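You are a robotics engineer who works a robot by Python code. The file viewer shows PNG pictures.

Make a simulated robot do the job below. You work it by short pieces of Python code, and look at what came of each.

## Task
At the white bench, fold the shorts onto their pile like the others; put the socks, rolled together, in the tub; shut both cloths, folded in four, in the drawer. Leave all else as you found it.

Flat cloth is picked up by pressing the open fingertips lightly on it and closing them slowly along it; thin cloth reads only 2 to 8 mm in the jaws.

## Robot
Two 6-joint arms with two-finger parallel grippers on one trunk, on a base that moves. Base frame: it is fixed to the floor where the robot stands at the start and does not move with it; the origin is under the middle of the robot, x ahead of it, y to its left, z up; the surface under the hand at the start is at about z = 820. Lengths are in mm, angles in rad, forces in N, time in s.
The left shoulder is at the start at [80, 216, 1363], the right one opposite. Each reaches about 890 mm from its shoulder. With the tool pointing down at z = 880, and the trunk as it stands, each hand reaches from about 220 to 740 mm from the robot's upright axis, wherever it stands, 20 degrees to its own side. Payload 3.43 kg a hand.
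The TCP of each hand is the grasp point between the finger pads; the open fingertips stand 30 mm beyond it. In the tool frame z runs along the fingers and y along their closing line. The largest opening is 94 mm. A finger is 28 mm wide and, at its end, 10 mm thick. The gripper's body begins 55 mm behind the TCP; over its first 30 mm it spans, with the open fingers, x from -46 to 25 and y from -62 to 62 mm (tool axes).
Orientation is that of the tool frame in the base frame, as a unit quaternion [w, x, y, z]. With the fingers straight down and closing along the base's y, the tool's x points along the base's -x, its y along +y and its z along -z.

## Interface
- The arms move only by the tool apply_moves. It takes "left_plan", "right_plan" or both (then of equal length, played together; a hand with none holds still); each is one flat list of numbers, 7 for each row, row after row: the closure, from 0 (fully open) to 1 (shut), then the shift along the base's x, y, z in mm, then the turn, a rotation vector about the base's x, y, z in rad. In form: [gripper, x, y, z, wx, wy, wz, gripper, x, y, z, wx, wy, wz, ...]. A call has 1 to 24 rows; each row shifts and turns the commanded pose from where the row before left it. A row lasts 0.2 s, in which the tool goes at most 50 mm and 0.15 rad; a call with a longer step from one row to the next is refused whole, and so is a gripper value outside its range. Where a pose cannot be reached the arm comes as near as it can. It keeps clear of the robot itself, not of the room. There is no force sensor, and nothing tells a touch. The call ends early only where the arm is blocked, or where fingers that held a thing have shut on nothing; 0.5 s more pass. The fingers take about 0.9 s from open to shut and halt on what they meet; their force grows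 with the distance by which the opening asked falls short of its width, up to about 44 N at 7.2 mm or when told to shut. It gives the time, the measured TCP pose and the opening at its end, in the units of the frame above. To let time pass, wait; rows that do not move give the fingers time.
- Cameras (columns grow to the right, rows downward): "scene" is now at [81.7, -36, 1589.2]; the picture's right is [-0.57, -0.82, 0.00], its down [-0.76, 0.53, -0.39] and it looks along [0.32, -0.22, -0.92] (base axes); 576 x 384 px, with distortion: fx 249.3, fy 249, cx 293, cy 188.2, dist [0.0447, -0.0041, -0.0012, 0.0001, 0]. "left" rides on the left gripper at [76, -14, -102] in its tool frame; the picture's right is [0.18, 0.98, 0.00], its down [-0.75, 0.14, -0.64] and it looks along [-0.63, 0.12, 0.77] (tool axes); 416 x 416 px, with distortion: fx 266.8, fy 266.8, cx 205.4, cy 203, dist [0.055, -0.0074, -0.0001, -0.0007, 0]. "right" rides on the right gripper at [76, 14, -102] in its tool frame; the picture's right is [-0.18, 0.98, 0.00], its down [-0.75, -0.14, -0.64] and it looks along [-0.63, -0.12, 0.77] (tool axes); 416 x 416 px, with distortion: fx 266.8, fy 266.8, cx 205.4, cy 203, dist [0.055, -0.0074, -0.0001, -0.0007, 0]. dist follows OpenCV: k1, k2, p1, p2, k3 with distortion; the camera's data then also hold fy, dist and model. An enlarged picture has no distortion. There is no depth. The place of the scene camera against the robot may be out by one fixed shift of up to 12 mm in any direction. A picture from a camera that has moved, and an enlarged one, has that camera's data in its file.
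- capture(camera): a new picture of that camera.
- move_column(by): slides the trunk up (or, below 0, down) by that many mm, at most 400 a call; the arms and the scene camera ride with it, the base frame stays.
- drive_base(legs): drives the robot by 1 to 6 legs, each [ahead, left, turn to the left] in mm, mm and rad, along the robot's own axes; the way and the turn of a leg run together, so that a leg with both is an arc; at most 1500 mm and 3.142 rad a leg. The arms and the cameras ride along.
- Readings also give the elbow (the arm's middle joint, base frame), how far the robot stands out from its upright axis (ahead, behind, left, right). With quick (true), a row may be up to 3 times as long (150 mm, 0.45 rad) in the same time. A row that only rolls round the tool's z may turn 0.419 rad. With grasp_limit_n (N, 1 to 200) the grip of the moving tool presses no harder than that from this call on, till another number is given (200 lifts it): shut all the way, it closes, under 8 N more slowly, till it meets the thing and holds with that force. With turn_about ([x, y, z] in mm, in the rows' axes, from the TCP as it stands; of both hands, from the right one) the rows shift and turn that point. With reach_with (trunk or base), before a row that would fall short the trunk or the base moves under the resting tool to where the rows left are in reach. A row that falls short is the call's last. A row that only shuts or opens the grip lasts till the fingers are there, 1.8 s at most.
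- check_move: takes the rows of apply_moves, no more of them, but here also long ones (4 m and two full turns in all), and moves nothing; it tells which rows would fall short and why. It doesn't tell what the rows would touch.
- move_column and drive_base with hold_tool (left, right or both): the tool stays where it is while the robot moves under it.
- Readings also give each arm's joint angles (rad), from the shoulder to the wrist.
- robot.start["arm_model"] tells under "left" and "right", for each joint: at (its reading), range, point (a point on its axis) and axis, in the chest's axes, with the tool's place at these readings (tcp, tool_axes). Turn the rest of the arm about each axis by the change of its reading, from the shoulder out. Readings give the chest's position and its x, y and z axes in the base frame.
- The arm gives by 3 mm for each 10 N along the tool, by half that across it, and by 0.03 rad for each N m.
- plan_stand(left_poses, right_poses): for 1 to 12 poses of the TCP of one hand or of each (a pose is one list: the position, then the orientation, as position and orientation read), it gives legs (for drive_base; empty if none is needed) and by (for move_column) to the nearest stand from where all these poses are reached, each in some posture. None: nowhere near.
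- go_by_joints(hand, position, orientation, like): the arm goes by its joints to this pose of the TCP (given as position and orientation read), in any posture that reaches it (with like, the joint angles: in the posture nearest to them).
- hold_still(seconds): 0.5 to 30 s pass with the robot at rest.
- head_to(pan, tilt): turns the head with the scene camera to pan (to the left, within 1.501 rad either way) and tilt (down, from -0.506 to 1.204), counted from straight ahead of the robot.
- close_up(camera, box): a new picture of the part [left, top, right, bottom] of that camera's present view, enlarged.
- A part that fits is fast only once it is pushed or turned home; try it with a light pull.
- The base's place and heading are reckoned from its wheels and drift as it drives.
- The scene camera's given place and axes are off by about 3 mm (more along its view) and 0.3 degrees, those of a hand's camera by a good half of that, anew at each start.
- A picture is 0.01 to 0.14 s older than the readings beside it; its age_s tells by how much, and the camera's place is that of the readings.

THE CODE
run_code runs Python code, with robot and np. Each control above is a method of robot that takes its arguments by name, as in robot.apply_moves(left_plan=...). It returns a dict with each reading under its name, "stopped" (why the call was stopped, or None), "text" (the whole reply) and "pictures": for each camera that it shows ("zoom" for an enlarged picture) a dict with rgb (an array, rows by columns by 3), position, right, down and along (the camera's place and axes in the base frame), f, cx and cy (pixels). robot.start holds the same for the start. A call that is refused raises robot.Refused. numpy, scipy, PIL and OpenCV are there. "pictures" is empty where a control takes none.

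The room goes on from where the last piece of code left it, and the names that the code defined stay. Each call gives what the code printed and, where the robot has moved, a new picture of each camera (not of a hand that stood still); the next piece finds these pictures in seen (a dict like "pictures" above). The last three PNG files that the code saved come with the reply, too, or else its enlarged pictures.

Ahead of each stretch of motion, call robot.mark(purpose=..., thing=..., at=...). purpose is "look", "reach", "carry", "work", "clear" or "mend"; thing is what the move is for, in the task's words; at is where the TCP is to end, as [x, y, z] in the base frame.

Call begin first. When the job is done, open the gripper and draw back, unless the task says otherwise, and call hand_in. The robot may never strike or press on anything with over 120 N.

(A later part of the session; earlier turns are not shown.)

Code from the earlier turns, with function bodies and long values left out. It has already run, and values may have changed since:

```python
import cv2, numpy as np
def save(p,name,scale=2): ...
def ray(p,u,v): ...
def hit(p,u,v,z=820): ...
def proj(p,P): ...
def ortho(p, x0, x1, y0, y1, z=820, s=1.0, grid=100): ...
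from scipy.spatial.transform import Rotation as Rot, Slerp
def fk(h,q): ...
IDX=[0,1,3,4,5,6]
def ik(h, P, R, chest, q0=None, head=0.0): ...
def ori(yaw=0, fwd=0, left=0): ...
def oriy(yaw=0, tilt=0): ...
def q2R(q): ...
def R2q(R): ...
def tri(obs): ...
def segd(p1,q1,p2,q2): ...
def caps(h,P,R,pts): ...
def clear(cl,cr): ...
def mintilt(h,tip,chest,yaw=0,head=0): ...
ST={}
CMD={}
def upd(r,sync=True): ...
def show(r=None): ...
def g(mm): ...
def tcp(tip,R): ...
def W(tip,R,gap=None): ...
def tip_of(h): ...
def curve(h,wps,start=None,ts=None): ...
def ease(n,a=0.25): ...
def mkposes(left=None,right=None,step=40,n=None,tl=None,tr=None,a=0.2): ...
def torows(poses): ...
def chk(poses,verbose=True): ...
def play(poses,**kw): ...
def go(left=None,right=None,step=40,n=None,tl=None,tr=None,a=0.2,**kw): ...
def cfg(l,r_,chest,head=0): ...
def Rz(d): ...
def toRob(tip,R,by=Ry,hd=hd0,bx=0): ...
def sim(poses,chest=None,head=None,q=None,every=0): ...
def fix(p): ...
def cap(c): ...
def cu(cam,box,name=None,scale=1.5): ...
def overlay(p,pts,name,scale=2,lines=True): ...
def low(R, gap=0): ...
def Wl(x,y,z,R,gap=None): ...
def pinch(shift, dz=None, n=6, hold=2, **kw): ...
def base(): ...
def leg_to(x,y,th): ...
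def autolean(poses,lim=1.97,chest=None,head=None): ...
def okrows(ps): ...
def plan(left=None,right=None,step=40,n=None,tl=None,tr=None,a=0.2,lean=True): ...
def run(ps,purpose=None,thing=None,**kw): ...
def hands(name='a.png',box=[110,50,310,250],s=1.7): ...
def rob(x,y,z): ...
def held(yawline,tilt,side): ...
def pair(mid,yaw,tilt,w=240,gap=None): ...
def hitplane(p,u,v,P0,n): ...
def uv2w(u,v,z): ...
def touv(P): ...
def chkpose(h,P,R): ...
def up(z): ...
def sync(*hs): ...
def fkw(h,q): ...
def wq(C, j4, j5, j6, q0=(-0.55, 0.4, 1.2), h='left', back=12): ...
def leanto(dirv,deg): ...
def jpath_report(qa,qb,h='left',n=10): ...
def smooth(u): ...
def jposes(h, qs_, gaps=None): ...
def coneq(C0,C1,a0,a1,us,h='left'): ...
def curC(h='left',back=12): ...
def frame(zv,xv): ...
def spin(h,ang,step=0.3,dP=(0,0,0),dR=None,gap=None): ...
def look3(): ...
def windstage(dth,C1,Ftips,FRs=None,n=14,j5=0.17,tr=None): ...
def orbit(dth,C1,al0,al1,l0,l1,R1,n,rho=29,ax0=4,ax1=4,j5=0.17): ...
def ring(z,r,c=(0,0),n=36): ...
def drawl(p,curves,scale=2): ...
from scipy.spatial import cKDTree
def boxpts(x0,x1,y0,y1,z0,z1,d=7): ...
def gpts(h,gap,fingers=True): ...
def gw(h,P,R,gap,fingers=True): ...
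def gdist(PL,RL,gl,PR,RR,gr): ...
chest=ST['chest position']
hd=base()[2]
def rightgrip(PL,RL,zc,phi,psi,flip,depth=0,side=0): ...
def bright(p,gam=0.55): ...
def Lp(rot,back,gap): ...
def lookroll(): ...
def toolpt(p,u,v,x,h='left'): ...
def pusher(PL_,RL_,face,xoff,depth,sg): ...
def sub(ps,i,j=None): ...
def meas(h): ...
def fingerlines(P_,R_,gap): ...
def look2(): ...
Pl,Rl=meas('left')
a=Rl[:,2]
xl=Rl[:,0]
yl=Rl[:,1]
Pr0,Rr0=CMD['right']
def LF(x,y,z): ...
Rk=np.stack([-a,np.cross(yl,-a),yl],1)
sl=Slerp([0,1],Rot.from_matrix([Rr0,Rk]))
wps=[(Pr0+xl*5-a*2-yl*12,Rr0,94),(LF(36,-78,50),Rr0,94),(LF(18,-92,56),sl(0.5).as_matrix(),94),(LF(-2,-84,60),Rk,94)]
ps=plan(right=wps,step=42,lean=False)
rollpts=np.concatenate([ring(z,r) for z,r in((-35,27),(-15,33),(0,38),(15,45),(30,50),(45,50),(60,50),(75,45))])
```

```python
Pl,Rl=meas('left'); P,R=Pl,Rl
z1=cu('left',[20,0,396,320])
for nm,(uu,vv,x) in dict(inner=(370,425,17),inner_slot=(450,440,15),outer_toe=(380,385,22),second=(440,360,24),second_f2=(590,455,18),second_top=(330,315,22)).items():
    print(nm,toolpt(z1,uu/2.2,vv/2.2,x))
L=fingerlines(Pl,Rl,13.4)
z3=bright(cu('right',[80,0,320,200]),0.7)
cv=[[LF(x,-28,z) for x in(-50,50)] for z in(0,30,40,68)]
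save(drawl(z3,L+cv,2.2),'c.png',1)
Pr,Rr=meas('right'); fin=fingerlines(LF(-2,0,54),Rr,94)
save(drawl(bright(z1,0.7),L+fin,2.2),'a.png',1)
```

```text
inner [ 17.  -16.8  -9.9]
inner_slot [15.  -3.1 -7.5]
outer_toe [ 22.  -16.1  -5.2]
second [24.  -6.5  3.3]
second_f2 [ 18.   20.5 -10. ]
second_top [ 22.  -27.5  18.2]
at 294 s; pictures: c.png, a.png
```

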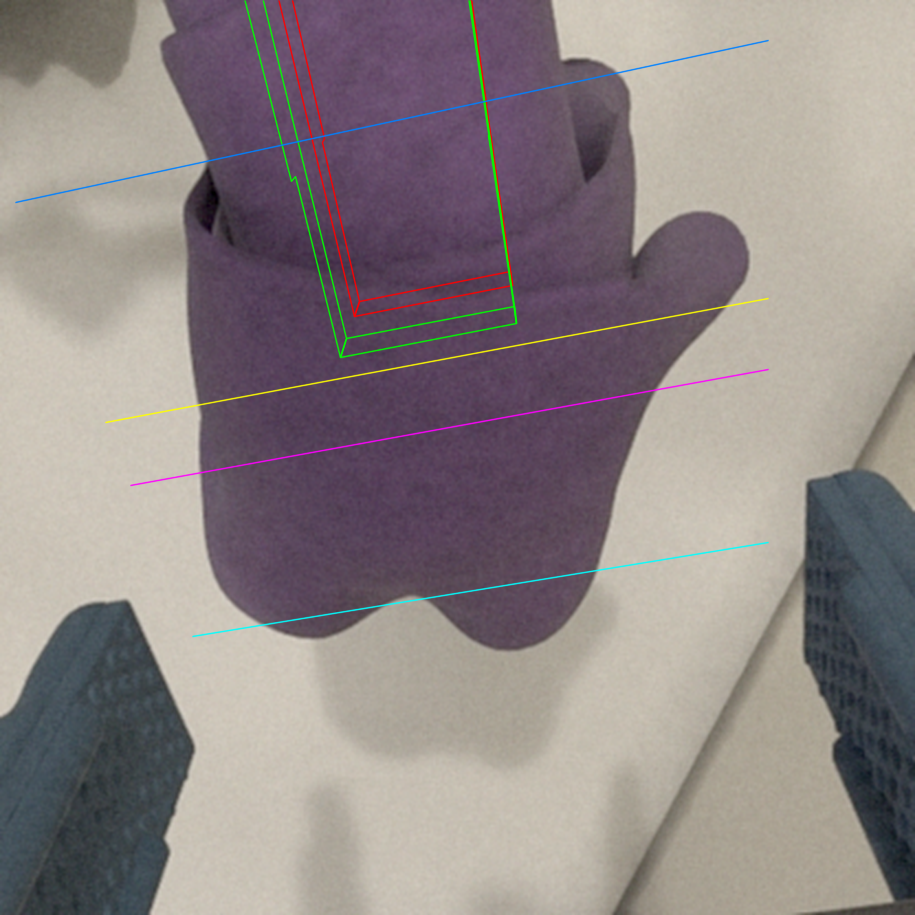

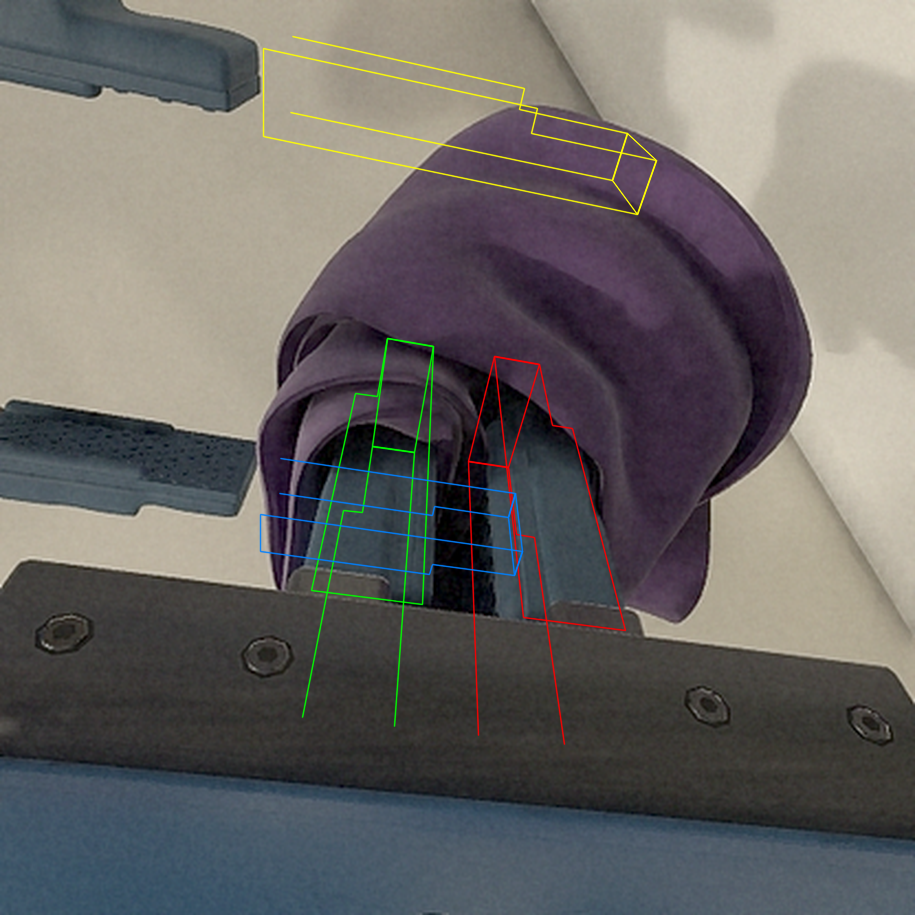

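```python
Pr0,Rr0=CMD['right']
ps=plan(right=[(LF(2,-40,58),Rk,94),(LF(3,-3,52),Rk,94)],step=18,lean=False)
P1=ps['right'][-1][0]; P2=LF(9,-3,51)
gs=[82,68,54,42,32,24,16,6,0,0,0]
ps['right']+=[(P1+(P2-P1)*min(1,(i+1)/5),Rk,g(x)) for i,x in enumerate(gs)]
try: run(ps,'reach','socks: pinch the roll through all layers')
except RuntimeError as e: print(e)
look2()
```

```text
rows 17 worst ik err 0 min clearance -5 lowest elbow 973
check: 17 rows; every row is in reach
t 299.6 stopped None base [-7.3, -240.5, 0.005] chest z 1320.9
  left [ 629.3 -237.2 1017.7] tip [ 653.7 -251.2 1007.3] err [0.3 0.5 1.7] rot err 0.006 gap 13.4 q [-0.28  0.2   0.    1.86 -2.84  0.87 -2.52]
  right [ 664.5 -271.3  994.5] tip [ 666.5 -251.2  972.3] err [-0.6 -1.8 -1.2] rot err 0.003 gap 13.2 q [-0.09  0.73  0.    1.18  0.73 -1.7   0.91]
right in left frame [12.8 -3.2 52.6]
at 300 s; pictures: scene, right, a.png, b.png, c.png
```

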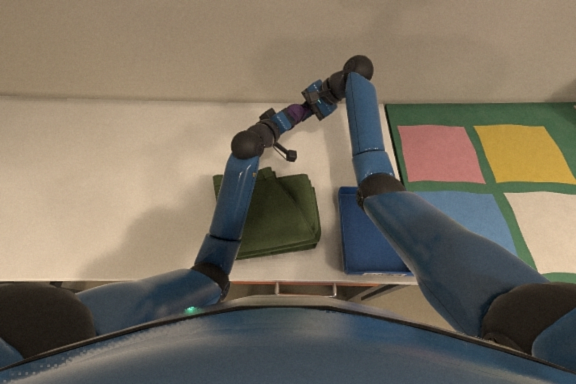

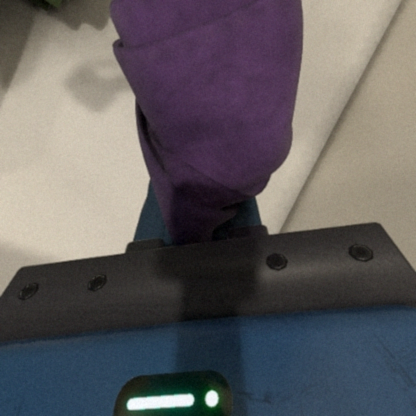

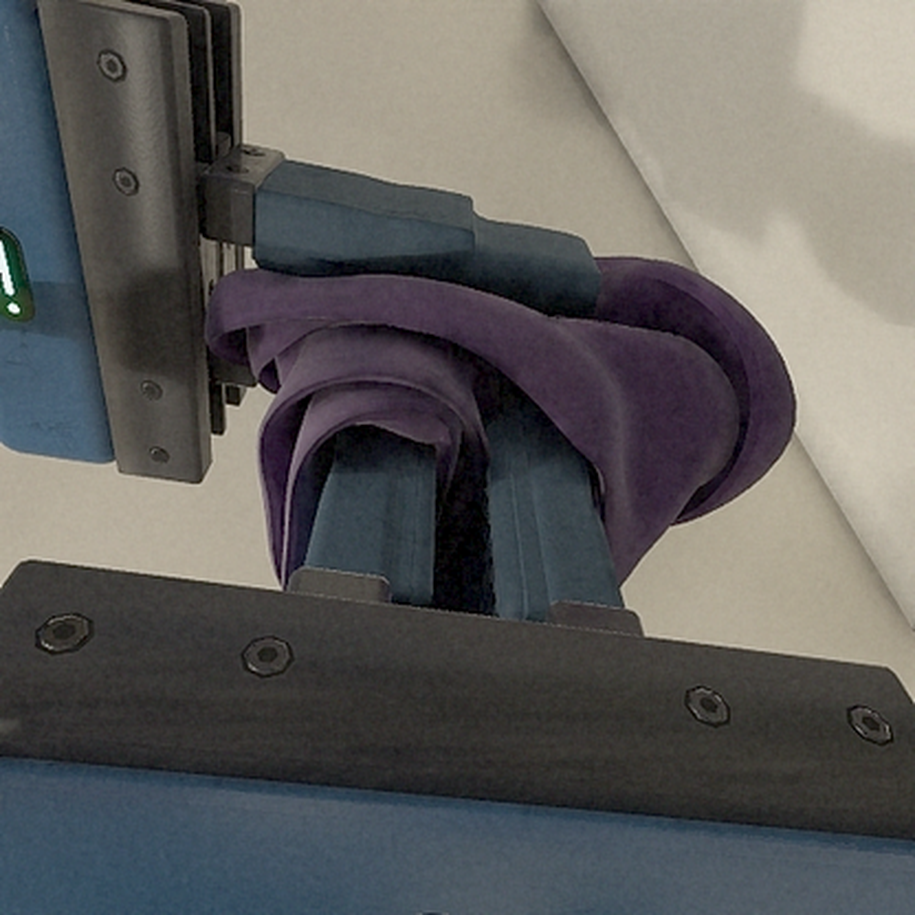

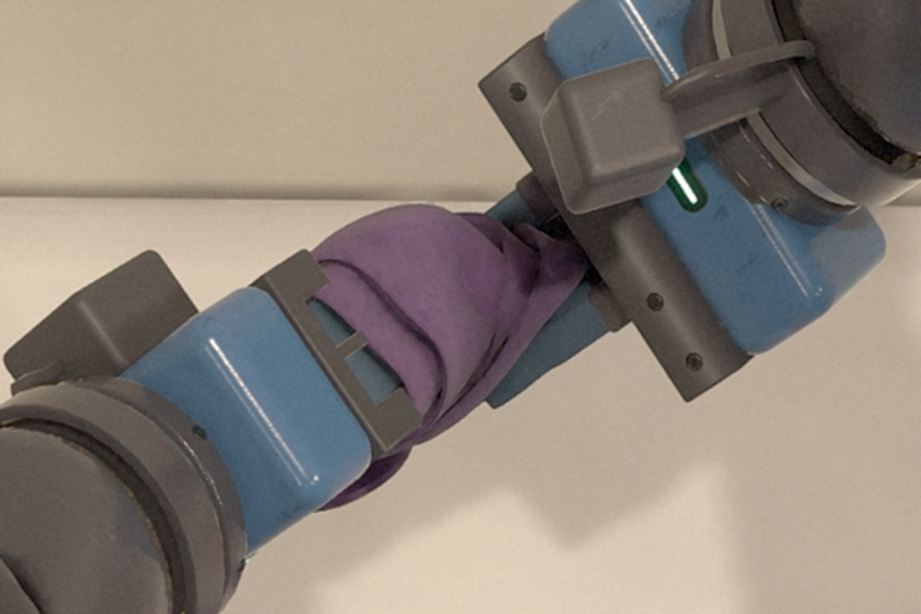

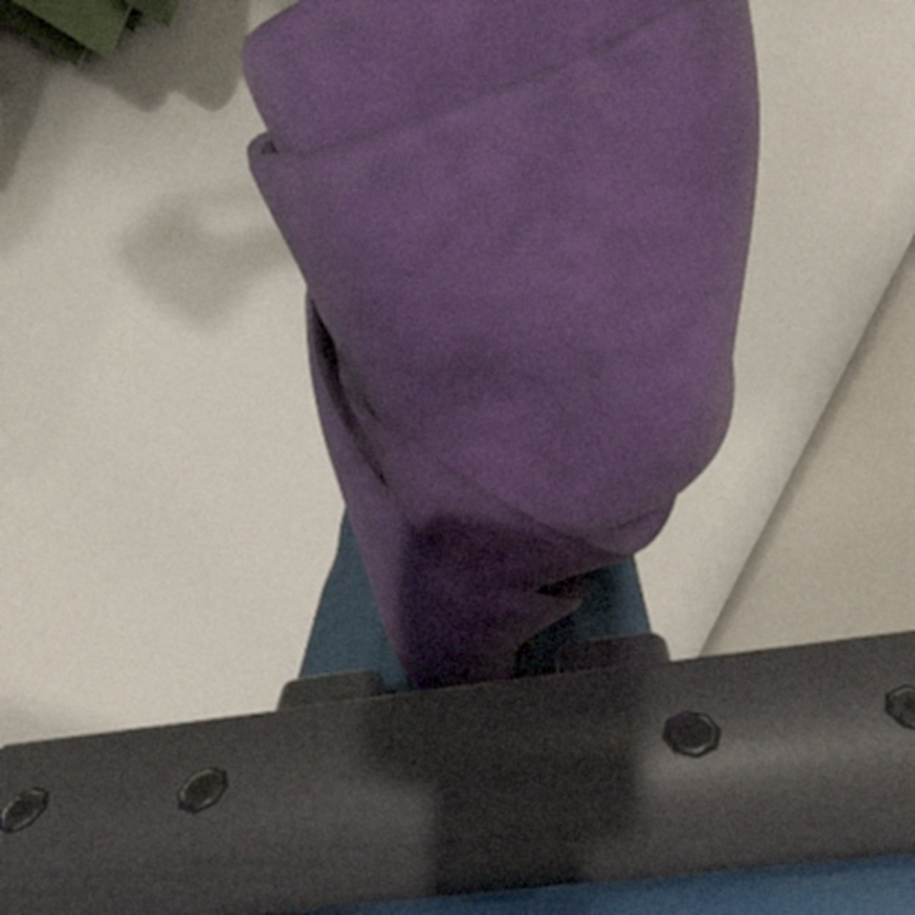

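```python
Pl0,Rl0=CMD['left']
robot.mark(purpose='clear',thing='socks: draw the left fingers out of the roll',at=[round(float(x)) for x in Pl0-100*a])
ps={'left':[(Pl0-b*a+xl*e,Rl0,g(13)) for b,e in((4,0),(10,-1),(16,-1),(22,0),(28,2))]}
try: play(ps)
except RuntimeError as e: print(e)
show(); look2()
```

```text
t 301.0 stopped None base [-7.3, -240.5, 0.005] chest z 1320.9
  left [ 605.4 -226.7 1025.2] tip [ 629.7 -240.8 1014.6] err [ 0.3 -0.9  0.6] rot err 0.005 gap 12.6 q [-0.27  0.15  0.    1.96 -2.83  0.93 -2.51]
  right [ 664.6 -270.1  995.5] tip [ 666.6 -250.   973.3] err [-0.5 -0.6 -0.2] rot err 0.003 gap 13.2 q [-0.09  0.73  0.    1.18  0.73 -1.7   0.92]
right in left frame [ 7.5 -3.3 78.8]
at 301 s; pictures: scene, left, a.png, b.png, c.png
```

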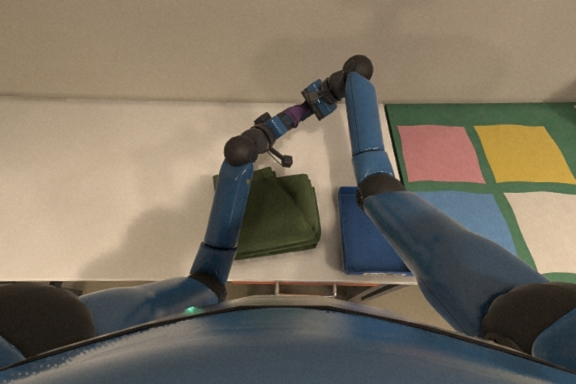

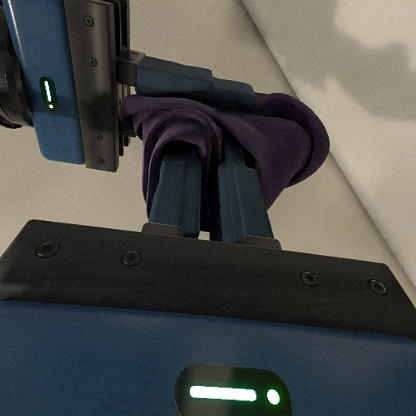

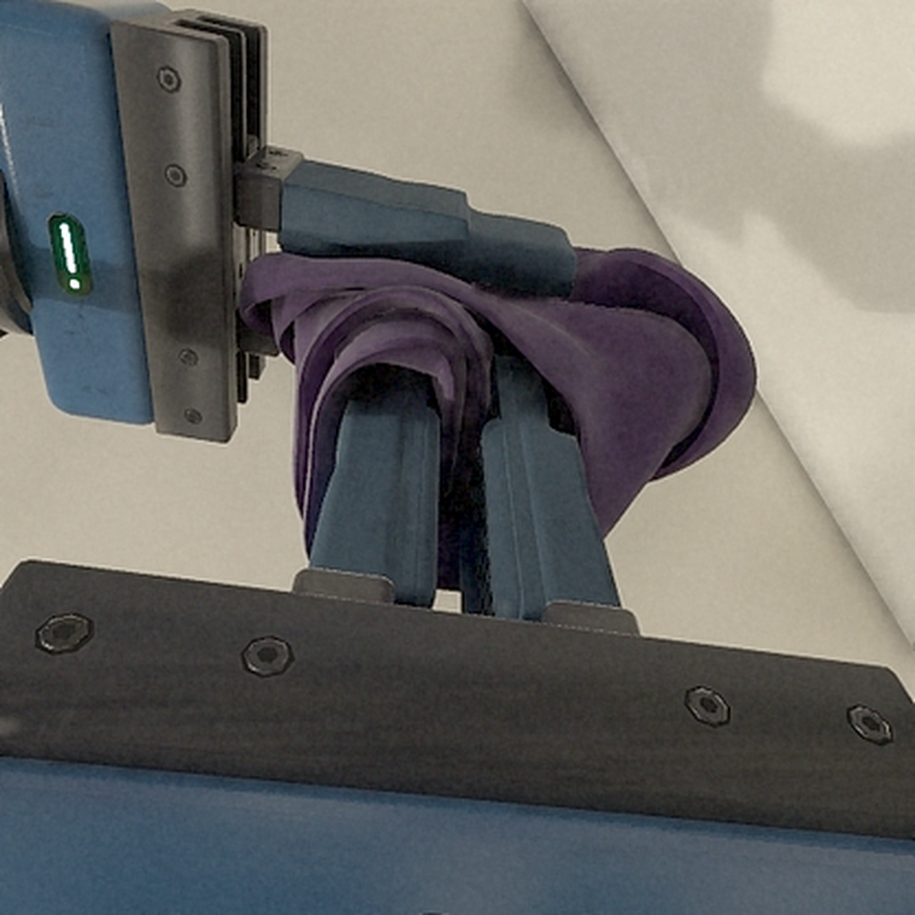

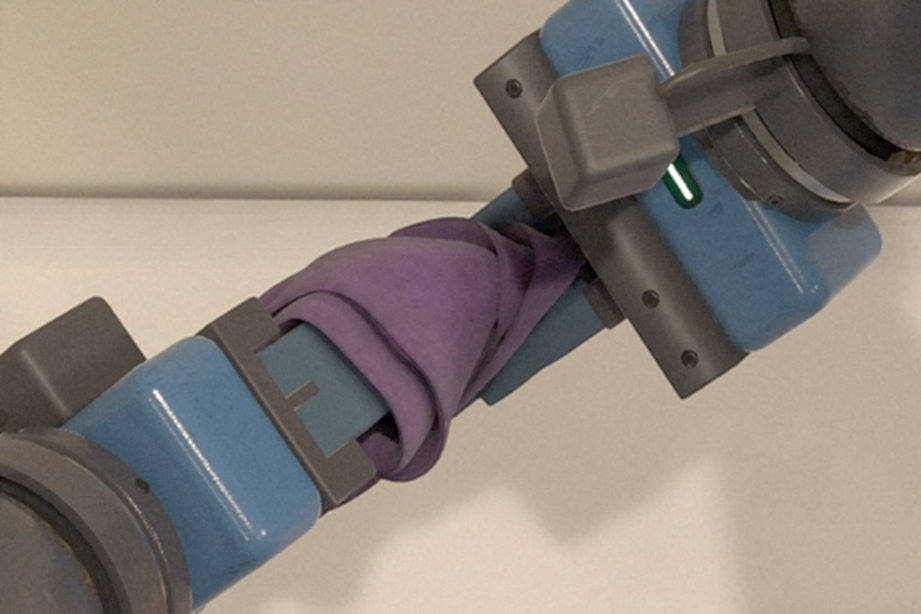

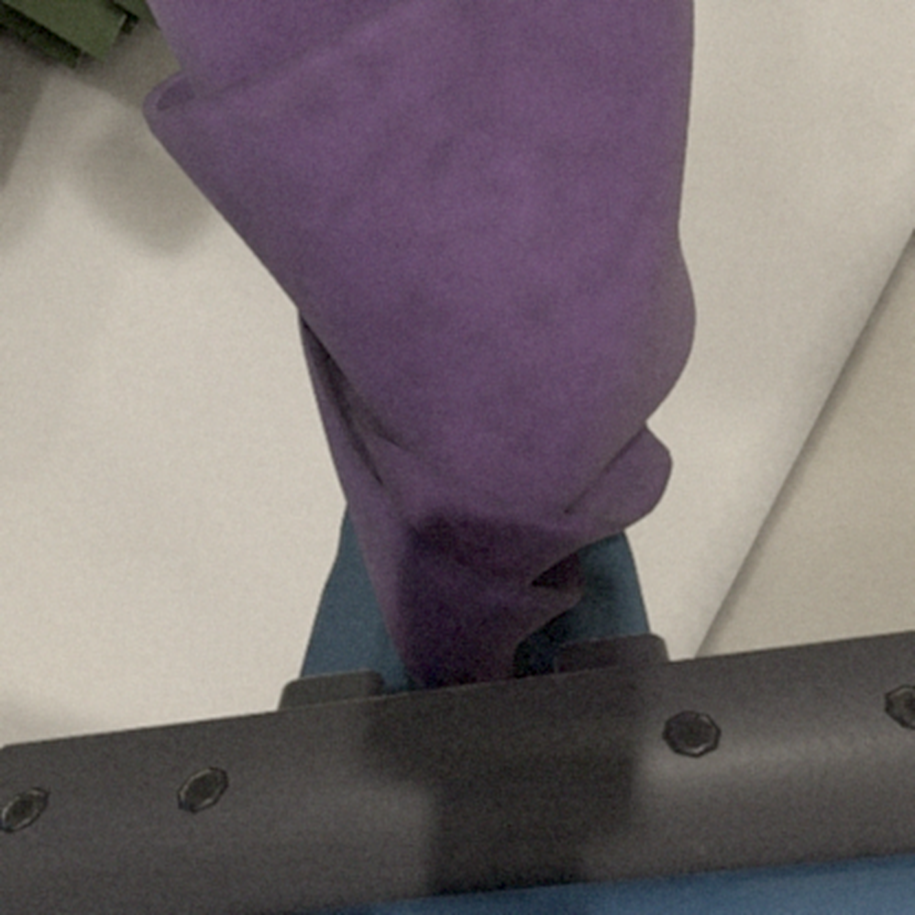

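```python
Pl0,Rl0=CMD['left']
ps={'left':[(Pl0-b*a+xl*e,Rl0,g(13)) for b,e in((5,1),(12,3),(20,5),(29,7),(39,9),(50,10),(61,10),(70,10))]}
try: run(ps)
except RuntimeError as e: print(e)
look2()
```

```text
rows 8 worst ik err 0 min clearance 27 lowest elbow 958
check: 8 rows; every row is in reach
t 303.1 stopped None base [-7.3, -240.5, 0.005] chest z 1320.9
  left [ 542.5 -199.7 1043.6] tip [ 566.8 -213.8 1033.1] err [ 0.1 -0.8  0.4] rot err 0.002 gap 12.6 q [-0.24 -0.    0.    2.2  -2.82  1.03 -2.51]
  right [ 664.6 -270.2  995.5] tip [ 666.6 -250.1  973.3] err [-0.5 -0.7 -0.2] rot err 0.003 gap 13.0 q [-0.09  0.73  0.    1.18  0.73 -1.7   0.92]
right in left frame [ -3.   -3.3 148.9]
at 303 s; pictures: scene, left, a.png, b.png, c.png
```

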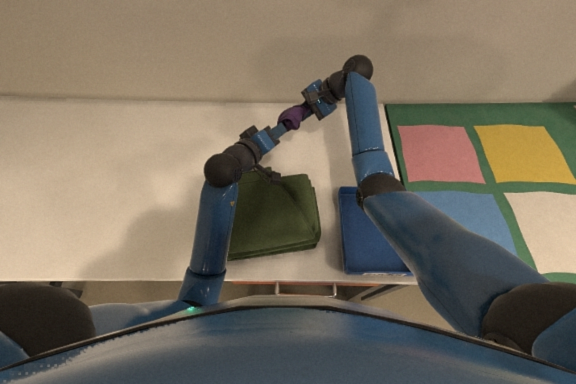

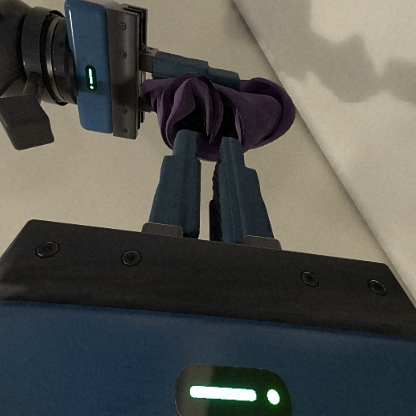

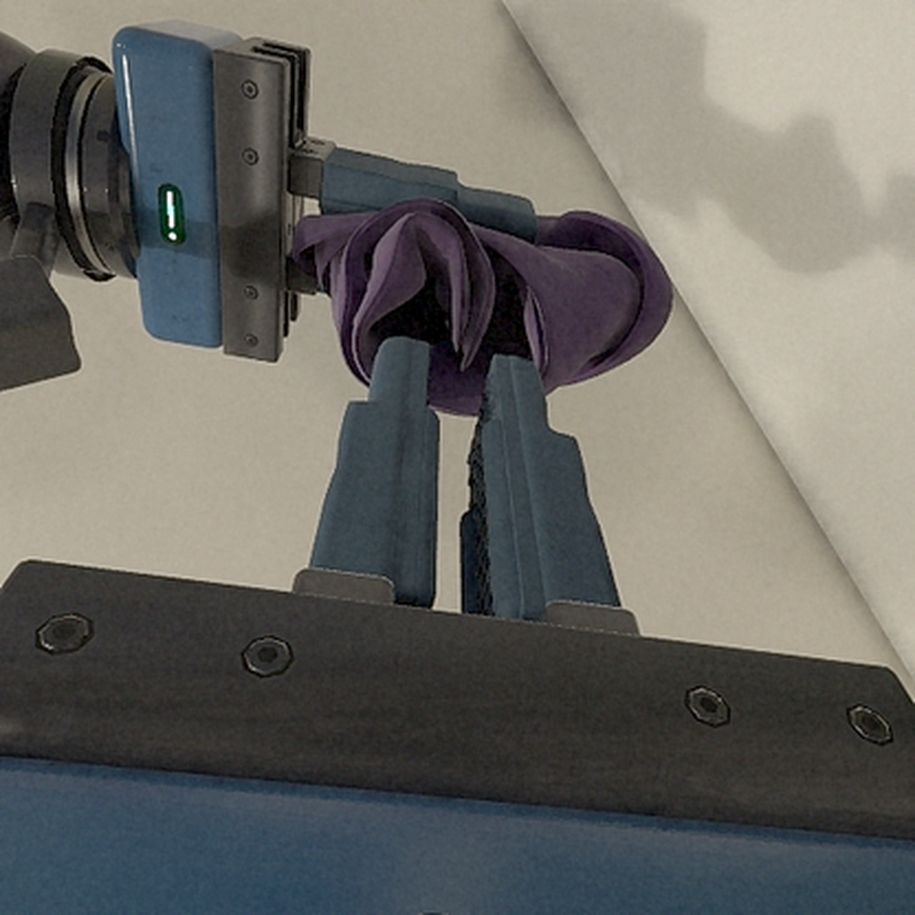

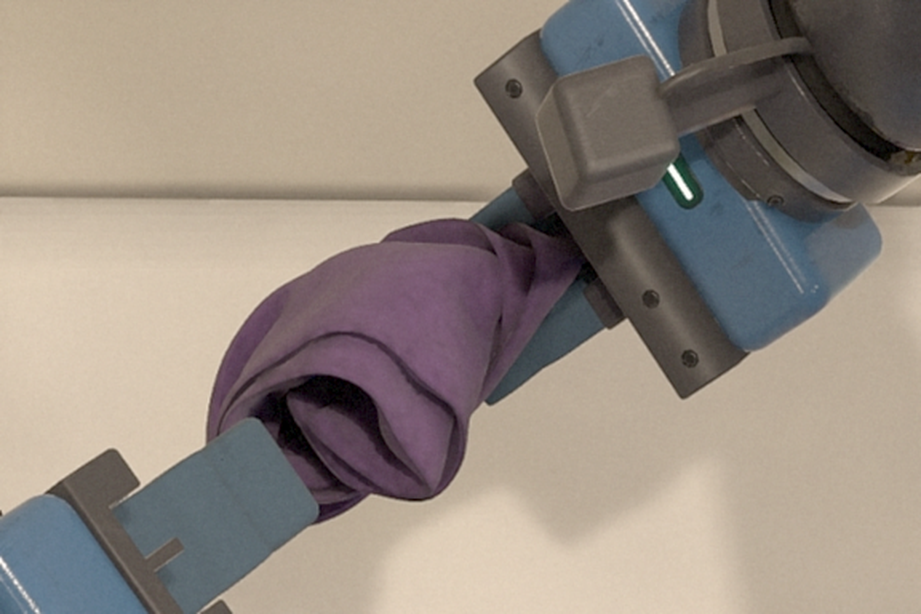

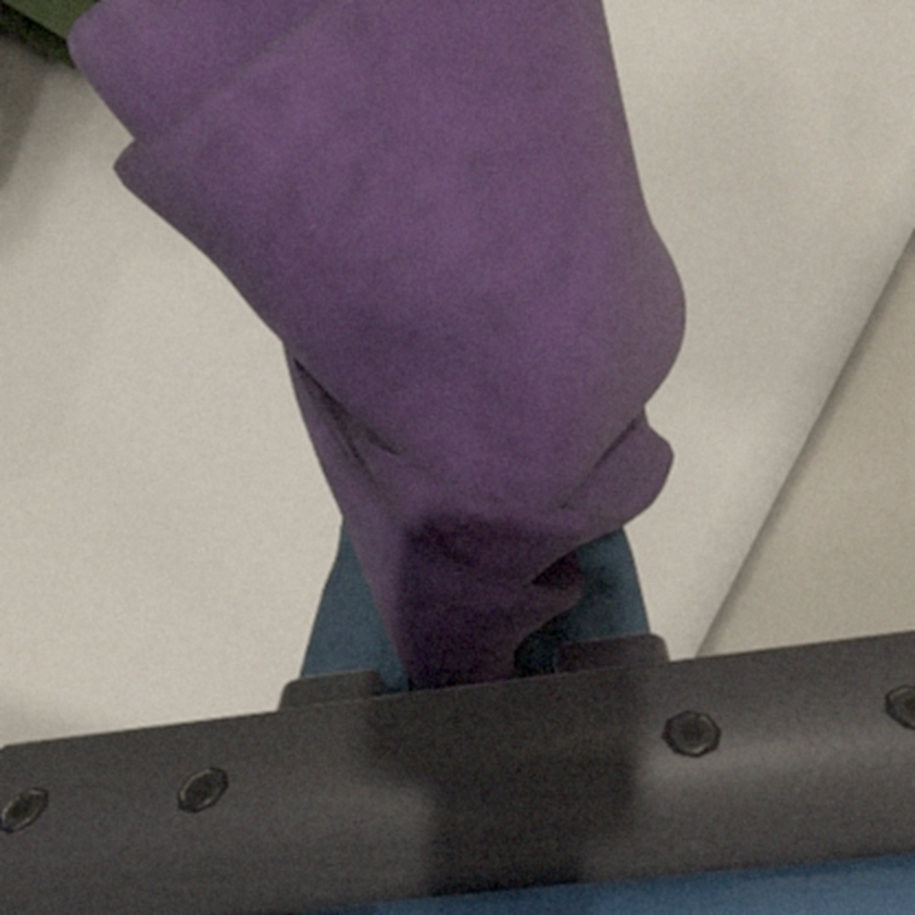

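```python
p=cu('scene',[300,160,460,290])
rim=lambda x0,x1,y0,y1,z:[[x0,y0,z],[x1,y0,z],[x1,y1,z],[x0,y1,z],[x0,y0,z]]
save(drawl(bright(p,0.7),[rim(240,500,-395,-600,880),rim(245,495,-400,-595,823)],2),'a.png',1)
qR=np.array(ST['right_joint angles'])
for lean in(30,40,50):
    R_=ori(90,lean); 
    for P_ in([400,-465,868],[450,-465,950]):
        q,e,pts=ik('right',P_,R_,chest,[0,0,0,2,0,-1,-1.5],hd); print(lean,P_,round(e,1),q[IDX].round(2),pts[3].round())
print(ori(90,40).round(2).T)
```

```text
30 [400, -465, 868] 0.0 [ 0.02 -0.34  2.27  0.01 -1.41 -1.58] [ -12. -461.  967.]
30 [450, -465, 950] 0.0 [ 0.01 -0.09  2.34  0.   -1.73 -1.58] [  77. -462.  957.]
40 [400, -465, 868] 0.0 [ 0.02 -0.44  2.28  0.01 -1.14 -1.58] [ -48. -461.  977.]
40 [450, -465, 950] 0.0 [ 0.02 -0.21  2.37  0.01 -1.47 -1.58] [  35. -462.  959.]
50 [400, -465, 868] 0.0 [ 0.02 -0.52  2.25  0.02 -0.85 -1.59] [ -77. -460.  989.]
50 [450, -465, 950] 0.0 [ 0.02 -0.32  2.38  0.01 -1.19 -1.58] [  -5. -462.  965.]
[[-0.   -1.   -0.  ]
 [-0.77  0.   -0.64]
 [ 0.64  0.   -0.77]]
at 303 s; pictures: a.png
```

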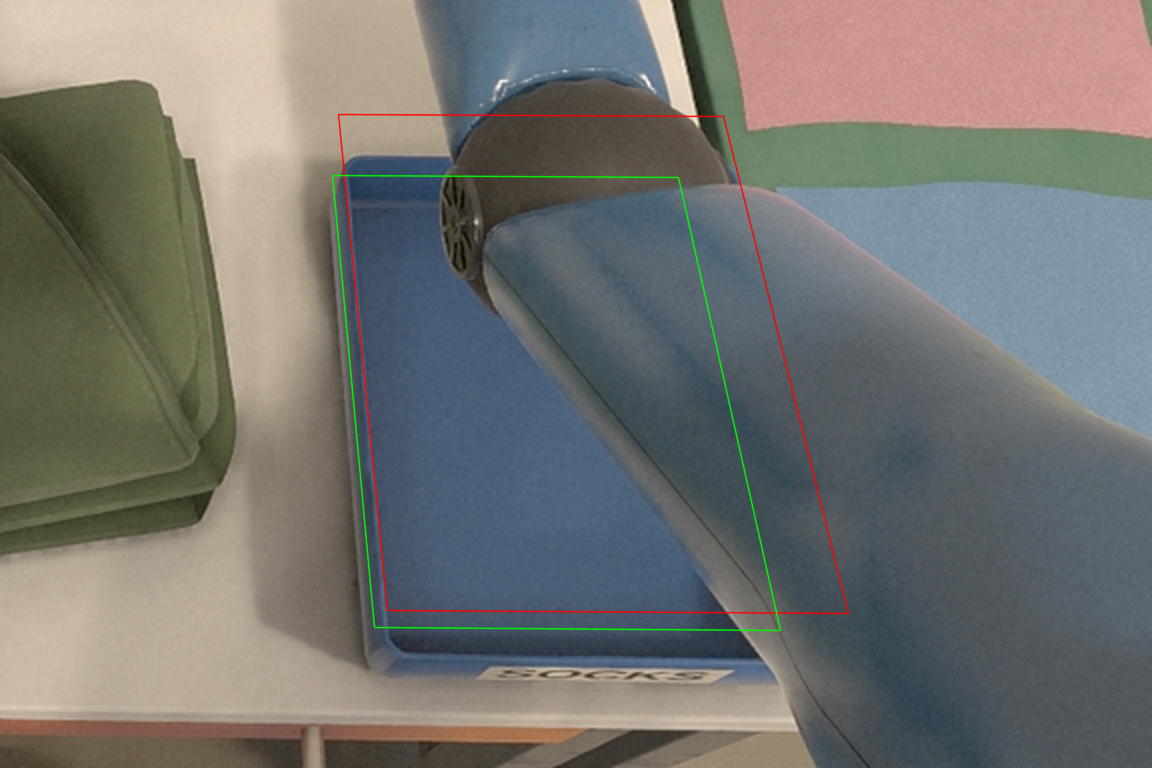

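```python
for nm,(u_,v_) in dict(farrim=(400,157),farfloor=(400,206),nearrim=(440,657),nearbot=(440,680),leftrim=(362,430),leftbot=(352,430),benchedge=(250,718)).items():
    print(nm,[hit(p,u_/2,v_/2,z).round() for z in(822,860,870,880)])
print(p['position'])
```

```text
farrim [array([ 507., -440.,  822.]), array([ 485., -431.,  860.]), array([ 479., -428.,  870.]), array([ 473., -425.,  880.])]
farfloor [array([ 475., -437.,  822.]), array([ 455., -427.,  860.]), array([ 450., -425.,  870.]), array([ 444., -422.,  880.])]
nearrim [array([ 231., -431.,  822.]), array([ 224., -421.,  860.]), array([ 222., -419.,  870.]), array([ 220., -417.,  880.])]
nearbot [array([ 221., -429.,  822.]), array([ 214., -420.,  860.]), array([ 212., -418.,  870.]), array([ 210., -415.,  880.])]
leftrim [array([ 344., -404.,  822.]), array([ 331., -396.,  860.]), array([ 327., -394.,  870.]), array([ 324., -392.,  880.])]
leftbot [array([ 344., -399.,  822.]), array([ 331., -391.,  860.]), array([ 327., -389.,  870.]), array([ 323., -387.,  880.])]
benchedge [array([ 203., -338.,  822.]), array([ 197., -334.,  860.]), array([ 195., -333.,  870.]), array([ 194., -332.,  880.])]
[  82.84014358 -254.75739976 1549.9       ]
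at 303 s; pictures: none, as the robot has not moved
```

```python
sync()
Pr0,Rr0=CMD['right']; RT=ori(90,35)
sl=Slerp([0,1],Rot.from_matrix([Rr0,RT]))
wps=[(Pr0+np.array([14,-35,-8]),sl(0.08).as_matrix(),None),(np.array([640,-400,985]),sl(0.42).as_matrix(),None),(np.array([520,-462,978]),sl(0.8).as_matrix(),None),(np.array([425,-467,960]),RT,None)]
ps=plan(right=wps,step=40)
Pl,Rl=CMD['left']
rp=boxpts(-25,110,-35,35,-55,70,15)
T=cKDTree(gw('left',Pl,Rl,13))
print([round(T.query(p_[0]+rp@p_[1].T)[0].min()) for p_ in ps['right']])
print([round((p_[0]+rp@p_[1].T)[:,2].min()) for p_ in ps['right']])
sim(ps,every=4)
try: run(ps,'carry','socks, rolled together, to the tub')
except RuntimeError as e: print(e)
z1=bright(cu('right',[0,0,416,416]),0.7); save(z1,'a.png',2)
z2=bright(cu('scene',[300,140,460,290]),0.7); save(z2,'b.png',1.6)
```

```text
[11, 16, 25, 34, 41, 55, 76, 100, 122, 141, 154, 161, 161, 163, 168, 174, 183, 193, 203, 198, 197, 200, 204, 205, 205, 204]
[914, 912, 909, 907, 906, 906, 906, 907, 902, 897, 892, 887, 884, 885, 882, 879, 880, 881, 882, 882, 882, 882, 882, 882, 882, 883]
0 [0.0, 0.0] 76 [-0.24 -0.    2.2  -2.82  1.03 -2.51] [-0.09  0.74  1.17  0.73 -1.7   0.9 ]
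4 [0.0, 0.0] 109 [-0.24 -0.    2.2  -2.82  1.03 -2.51] [-0.04  0.81  1.06  0.63 -1.76  0.57]
8 [0.0, 0.0] 132 [-0.24 -0.    2.2  -2.82  1.03 -2.51] [-0.01  0.75  1.23  0.43 -1.91  0.11]
12 [0.0, 0.0] 129 [-0.24 -0.    2.2  -2.82  1.03 -2.51] [-0.    0.56  1.6   0.22 -1.95 -0.37]
16 [0.0, 0.0] 164 [-0.24 -0.    2.2  -2.82  1.03 -2.51] [ 0.01  0.34  1.95  0.07 -1.96 -0.86]
20 [0.0, 0.0] 179 [-0.24 -0.    2.2  -2.82  1.03 -2.51] [ 0.01  0.06  2.27 -0.   -1.85 -1.31]
24 [0.0, 0.0] 191 [-0.24 -0.    2.2  -2.82  1.03 -2.51] [ 0.02 -0.19  2.44  0.01 -1.64 -1.57]
25 [0.0, 0.0] 191 [-0.24 -0.    2.2  -2.82  1.03 -2.51] [ 0.02 -0.2   2.45  0.01 -1.63 -1.59]
rows 26 worst ik err 0 min clearance 76 lowest elbow 957
rows 26 worst ik err 0 min clearance 76 lowest elbow 957
check: 26 rows; every row is in reach
t 309.3 stopped None base [-7.3, -240.5, 0.005] chest z 1320.9
  left [ 542.7 -199.8 1044.3] tip [ 567.  -213.9 1033.8] err [ 0.2 -0.1  0.7] rot err 0.0 gap 12.6 q [-0.24 -0.    0.    2.21 -2.82  1.03 -2.51]
  right [ 424.7 -466.3  959.5] tip [ 441.8 -466.2  934.8] err [-0.3  0.7 -0.5] rot err 0.008 gap 12.4 q [ 0.02 -0.2   0.    2.45  0.01 -1.64 -1.58]
at 310 s; pictures: scene, right, a.png, b.png
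```

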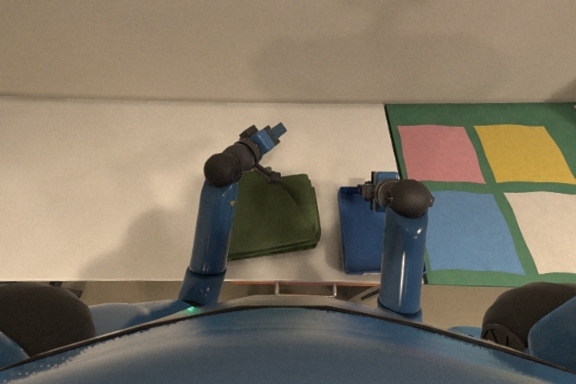

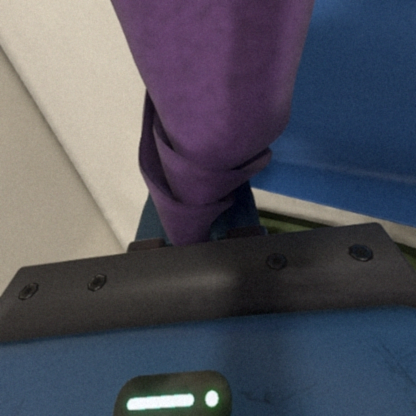

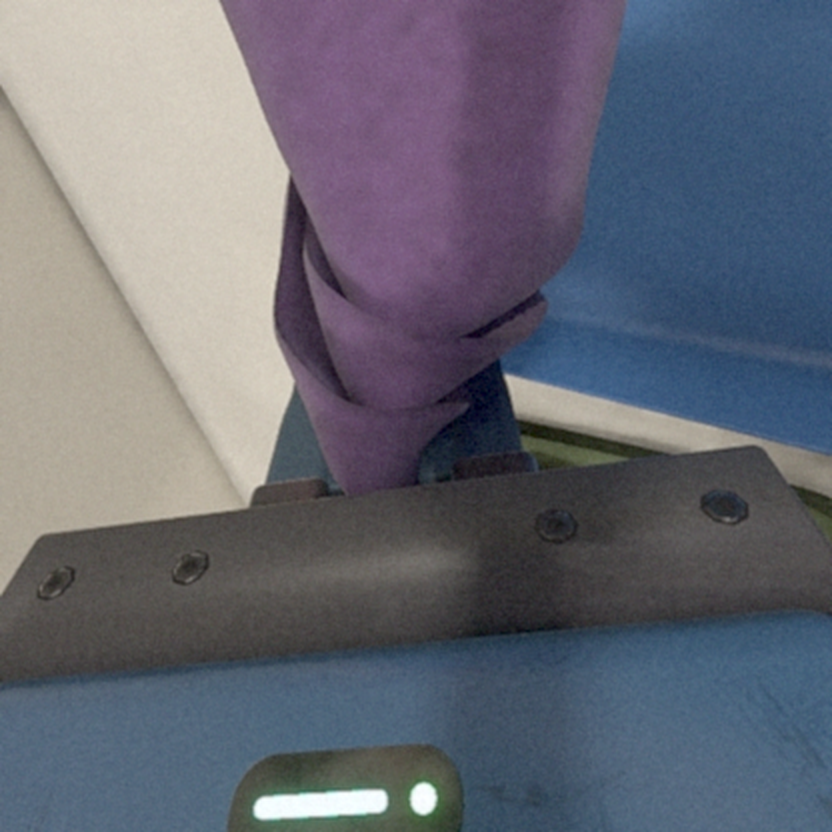

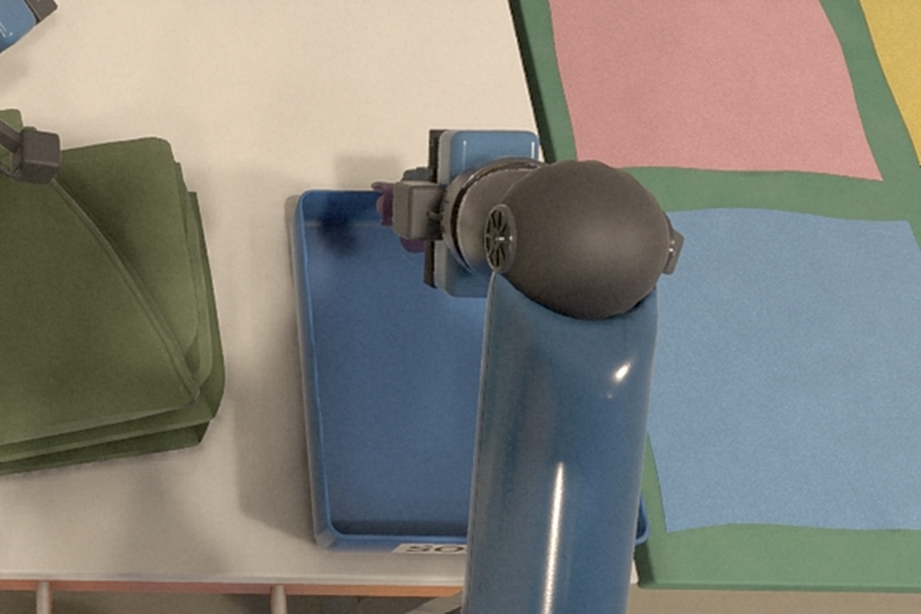

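```python
z2=cu('scene',[300,140,460,290])
for nm,(u_,v_) in dict(nr=(647,535),nr_in=(641,530),nl=(328,540),fl=(300,193)).items(): print(nm,hit(z2,u_/1.6,v_/1.6,878).round())
z=cap('right'); Pr,Rr=meas('right')
cv=[[Pr+Rr@np.array([x,y,-28]) for y in(-40,40)] for x in(14,30,45,60)]
save(drawl(bright(z,0.7),cv,2),'a.png',1)
z=cap('left'); save(bright(z,0.7),'b.png',1.5)
```

```text
nr [ 223. -596.  878.]
nr_in [ 226. -593.  878.]
nl [ 218. -393.  878.]
fl [ 472. -397.  878.]
at 312 s; pictures: a.png, b.png
```

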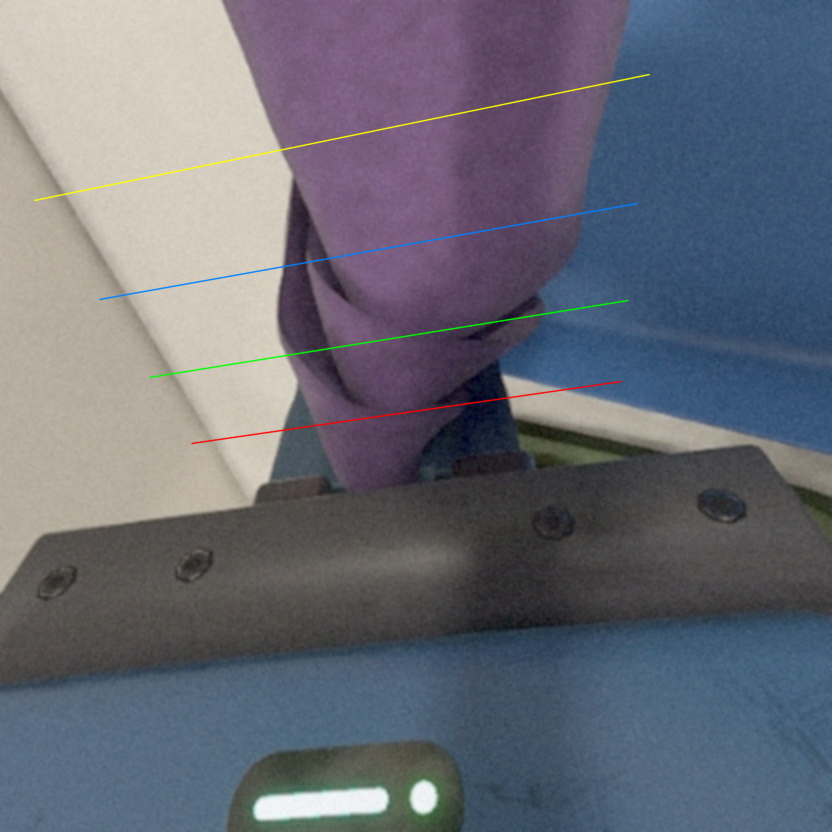

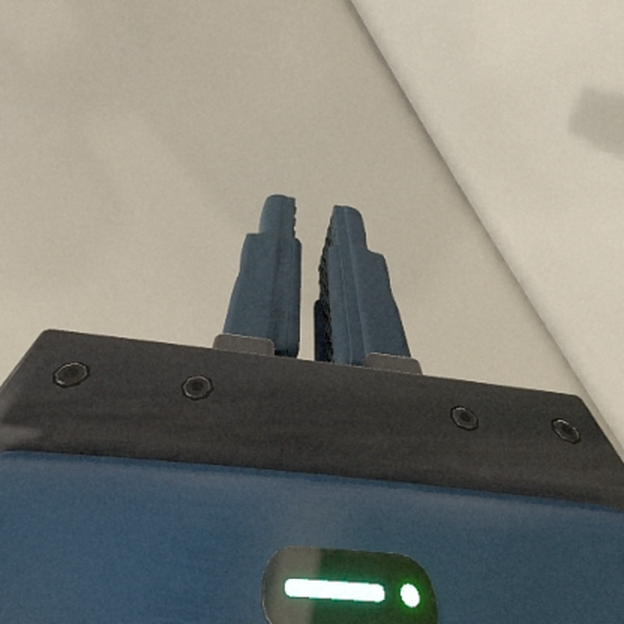

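```python
sync('right'); RT=ori(90,42)
wps=[(np.array([405,-470,918]),ori(90,37),None),(np.array([378,-474,878]),ori(90,41),None),(np.array([366,-488,865]),RT,None),(np.array([364,-503,863]),RT,None)]
ps=plan(right=wps,step=18)
def tubclear(P_,R_,gap,h='right'):
    q=gw(h,P_,R_,gap); m=q[:,2]<886
    if not m.any(): return 999
    q=q[m]; return round(min((q[:,0]-226).min(),(470-q[:,0]).min(),(-398-q[:,1]).min(),(q[:,1]+591).min())), round(q[:,2].min())
print([tubclear(p_[0],p_[1],13) for p_ in ps['right']])
try: run(ps,'carry','socks: lay the roll in the tub')
except RuntimeError as e: print(e)
z1=bright(cu('right',[0,0,416,416]),0.7); save(z1,'a.png',2)
z2=bright(cu('scene',[320,170,440,280]),0.7); save(z2,'b.png',1.6)
```

```text
[999, 999, 999, (58, 881), (48, 867), (53, 853), (52, 841), (39, 832), (37, 830), (37, 830)]
rows 10 worst ik err 0 min clearance 191 lowest elbow 959
check: 10 rows; every row is in reach
t 314.0 stopped None base [-7.3, -240.5, 0.005] chest z 1320.9
  left [ 542.7 -199.7 1044.2] tip [ 567.  -213.8 1033.7] err [0.2 0.  0.6] rot err 0.0 gap 12.6 q [-0.24 -0.    0.    2.2  -2.82  1.03 -2.51]
  right [ 364.2 -503.2  863.5] tip [ 384.4 -503.3  841.3] err [ 0.2 -0.2  0.5] rot err 0.006 gap 12.4 q [ 0.26 -0.56  0.    2.31  0.2  -1.04 -1.86]
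at 315 s; pictures: scene, right, a.png, b.png
```

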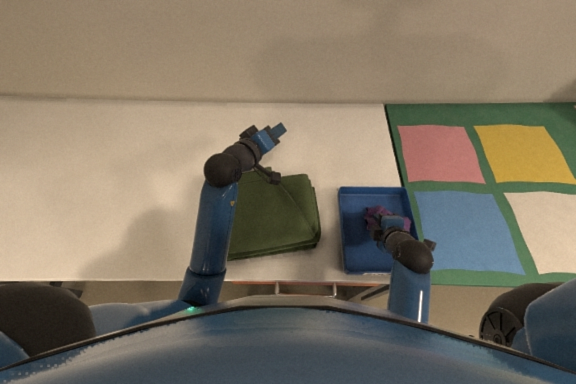

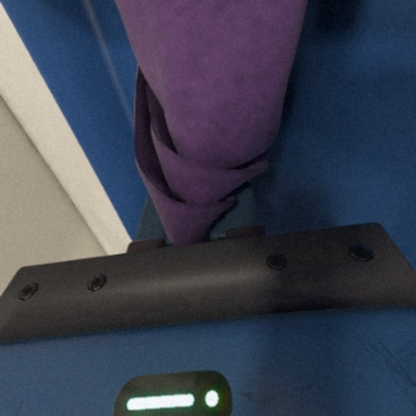

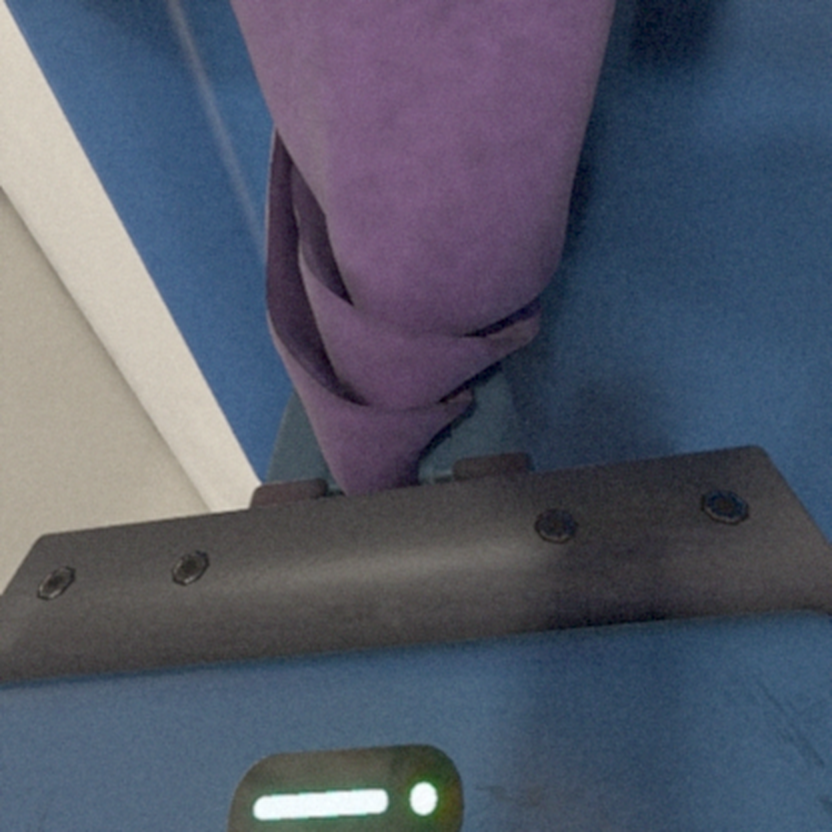

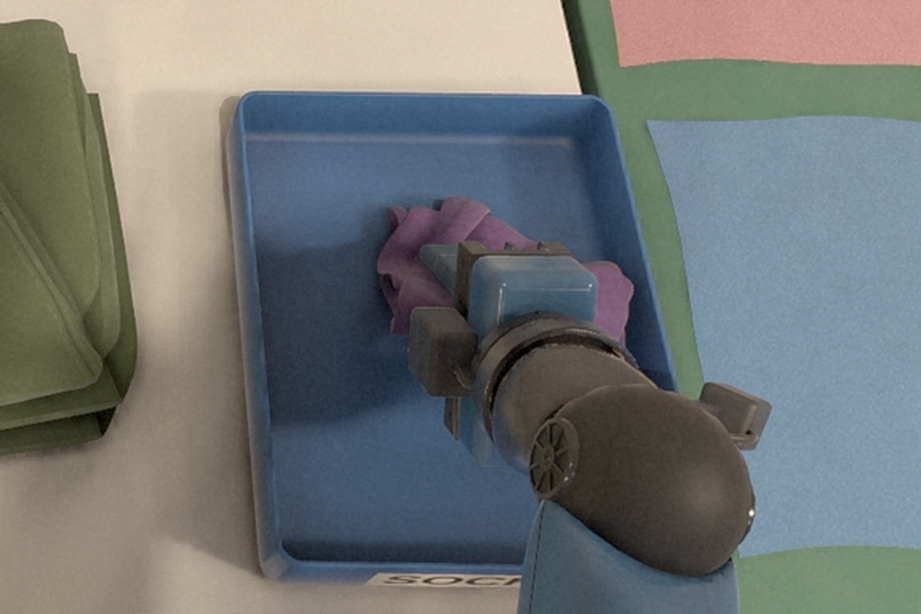

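```python
Pr0,Rr0=CMD['right']
robot.mark(purpose='clear',thing='socks: let go in the tub',at=[round(float(x)) for x in Pr0-Rr0[:,1]*26])
gs=[13,22,33,44,55,64,64]
sh=[0,3,8,14,20,25,26]
ps={'right':[(Pr0-Rr0[:,1]*s,Rr0,g(x)) for s,x in zip(sh,gs)]}
try: play(ps)
except RuntimeError as e: print(e)
show()
def looktub():
    z1=bright(cu('right',[0,0,416,416]),0.7); save(z1,'a.png',2)
    z2=bright(cu('scene',[335,180,425,260]),0.7); save(z2,'b.png',2); return z1,z2
z1,z2=looktub()
```

```text
t 316.2 stopped None base [-7.3, -240.5, 0.005] chest z 1320.8
  left [ 542.9 -199.7 1044. ] tip [ 567.2 -213.8 1033.5] err [0.4 0.  0.4] rot err 0.0 gap 12.6 q [-0.24 -0.    0.    2.2  -2.82  1.03 -2.51]
  right [ 383.5 -503.1  880.1] tip [ 403.7 -503.   857.9] err [ 0.2 -0.1 -0.3] rot err 0.007 gap 63.6 q [ 0.24 -0.49  0.    2.33  0.18 -1.12 -1.83]
at 316 s; pictures: scene, right, a.png, b.png
```

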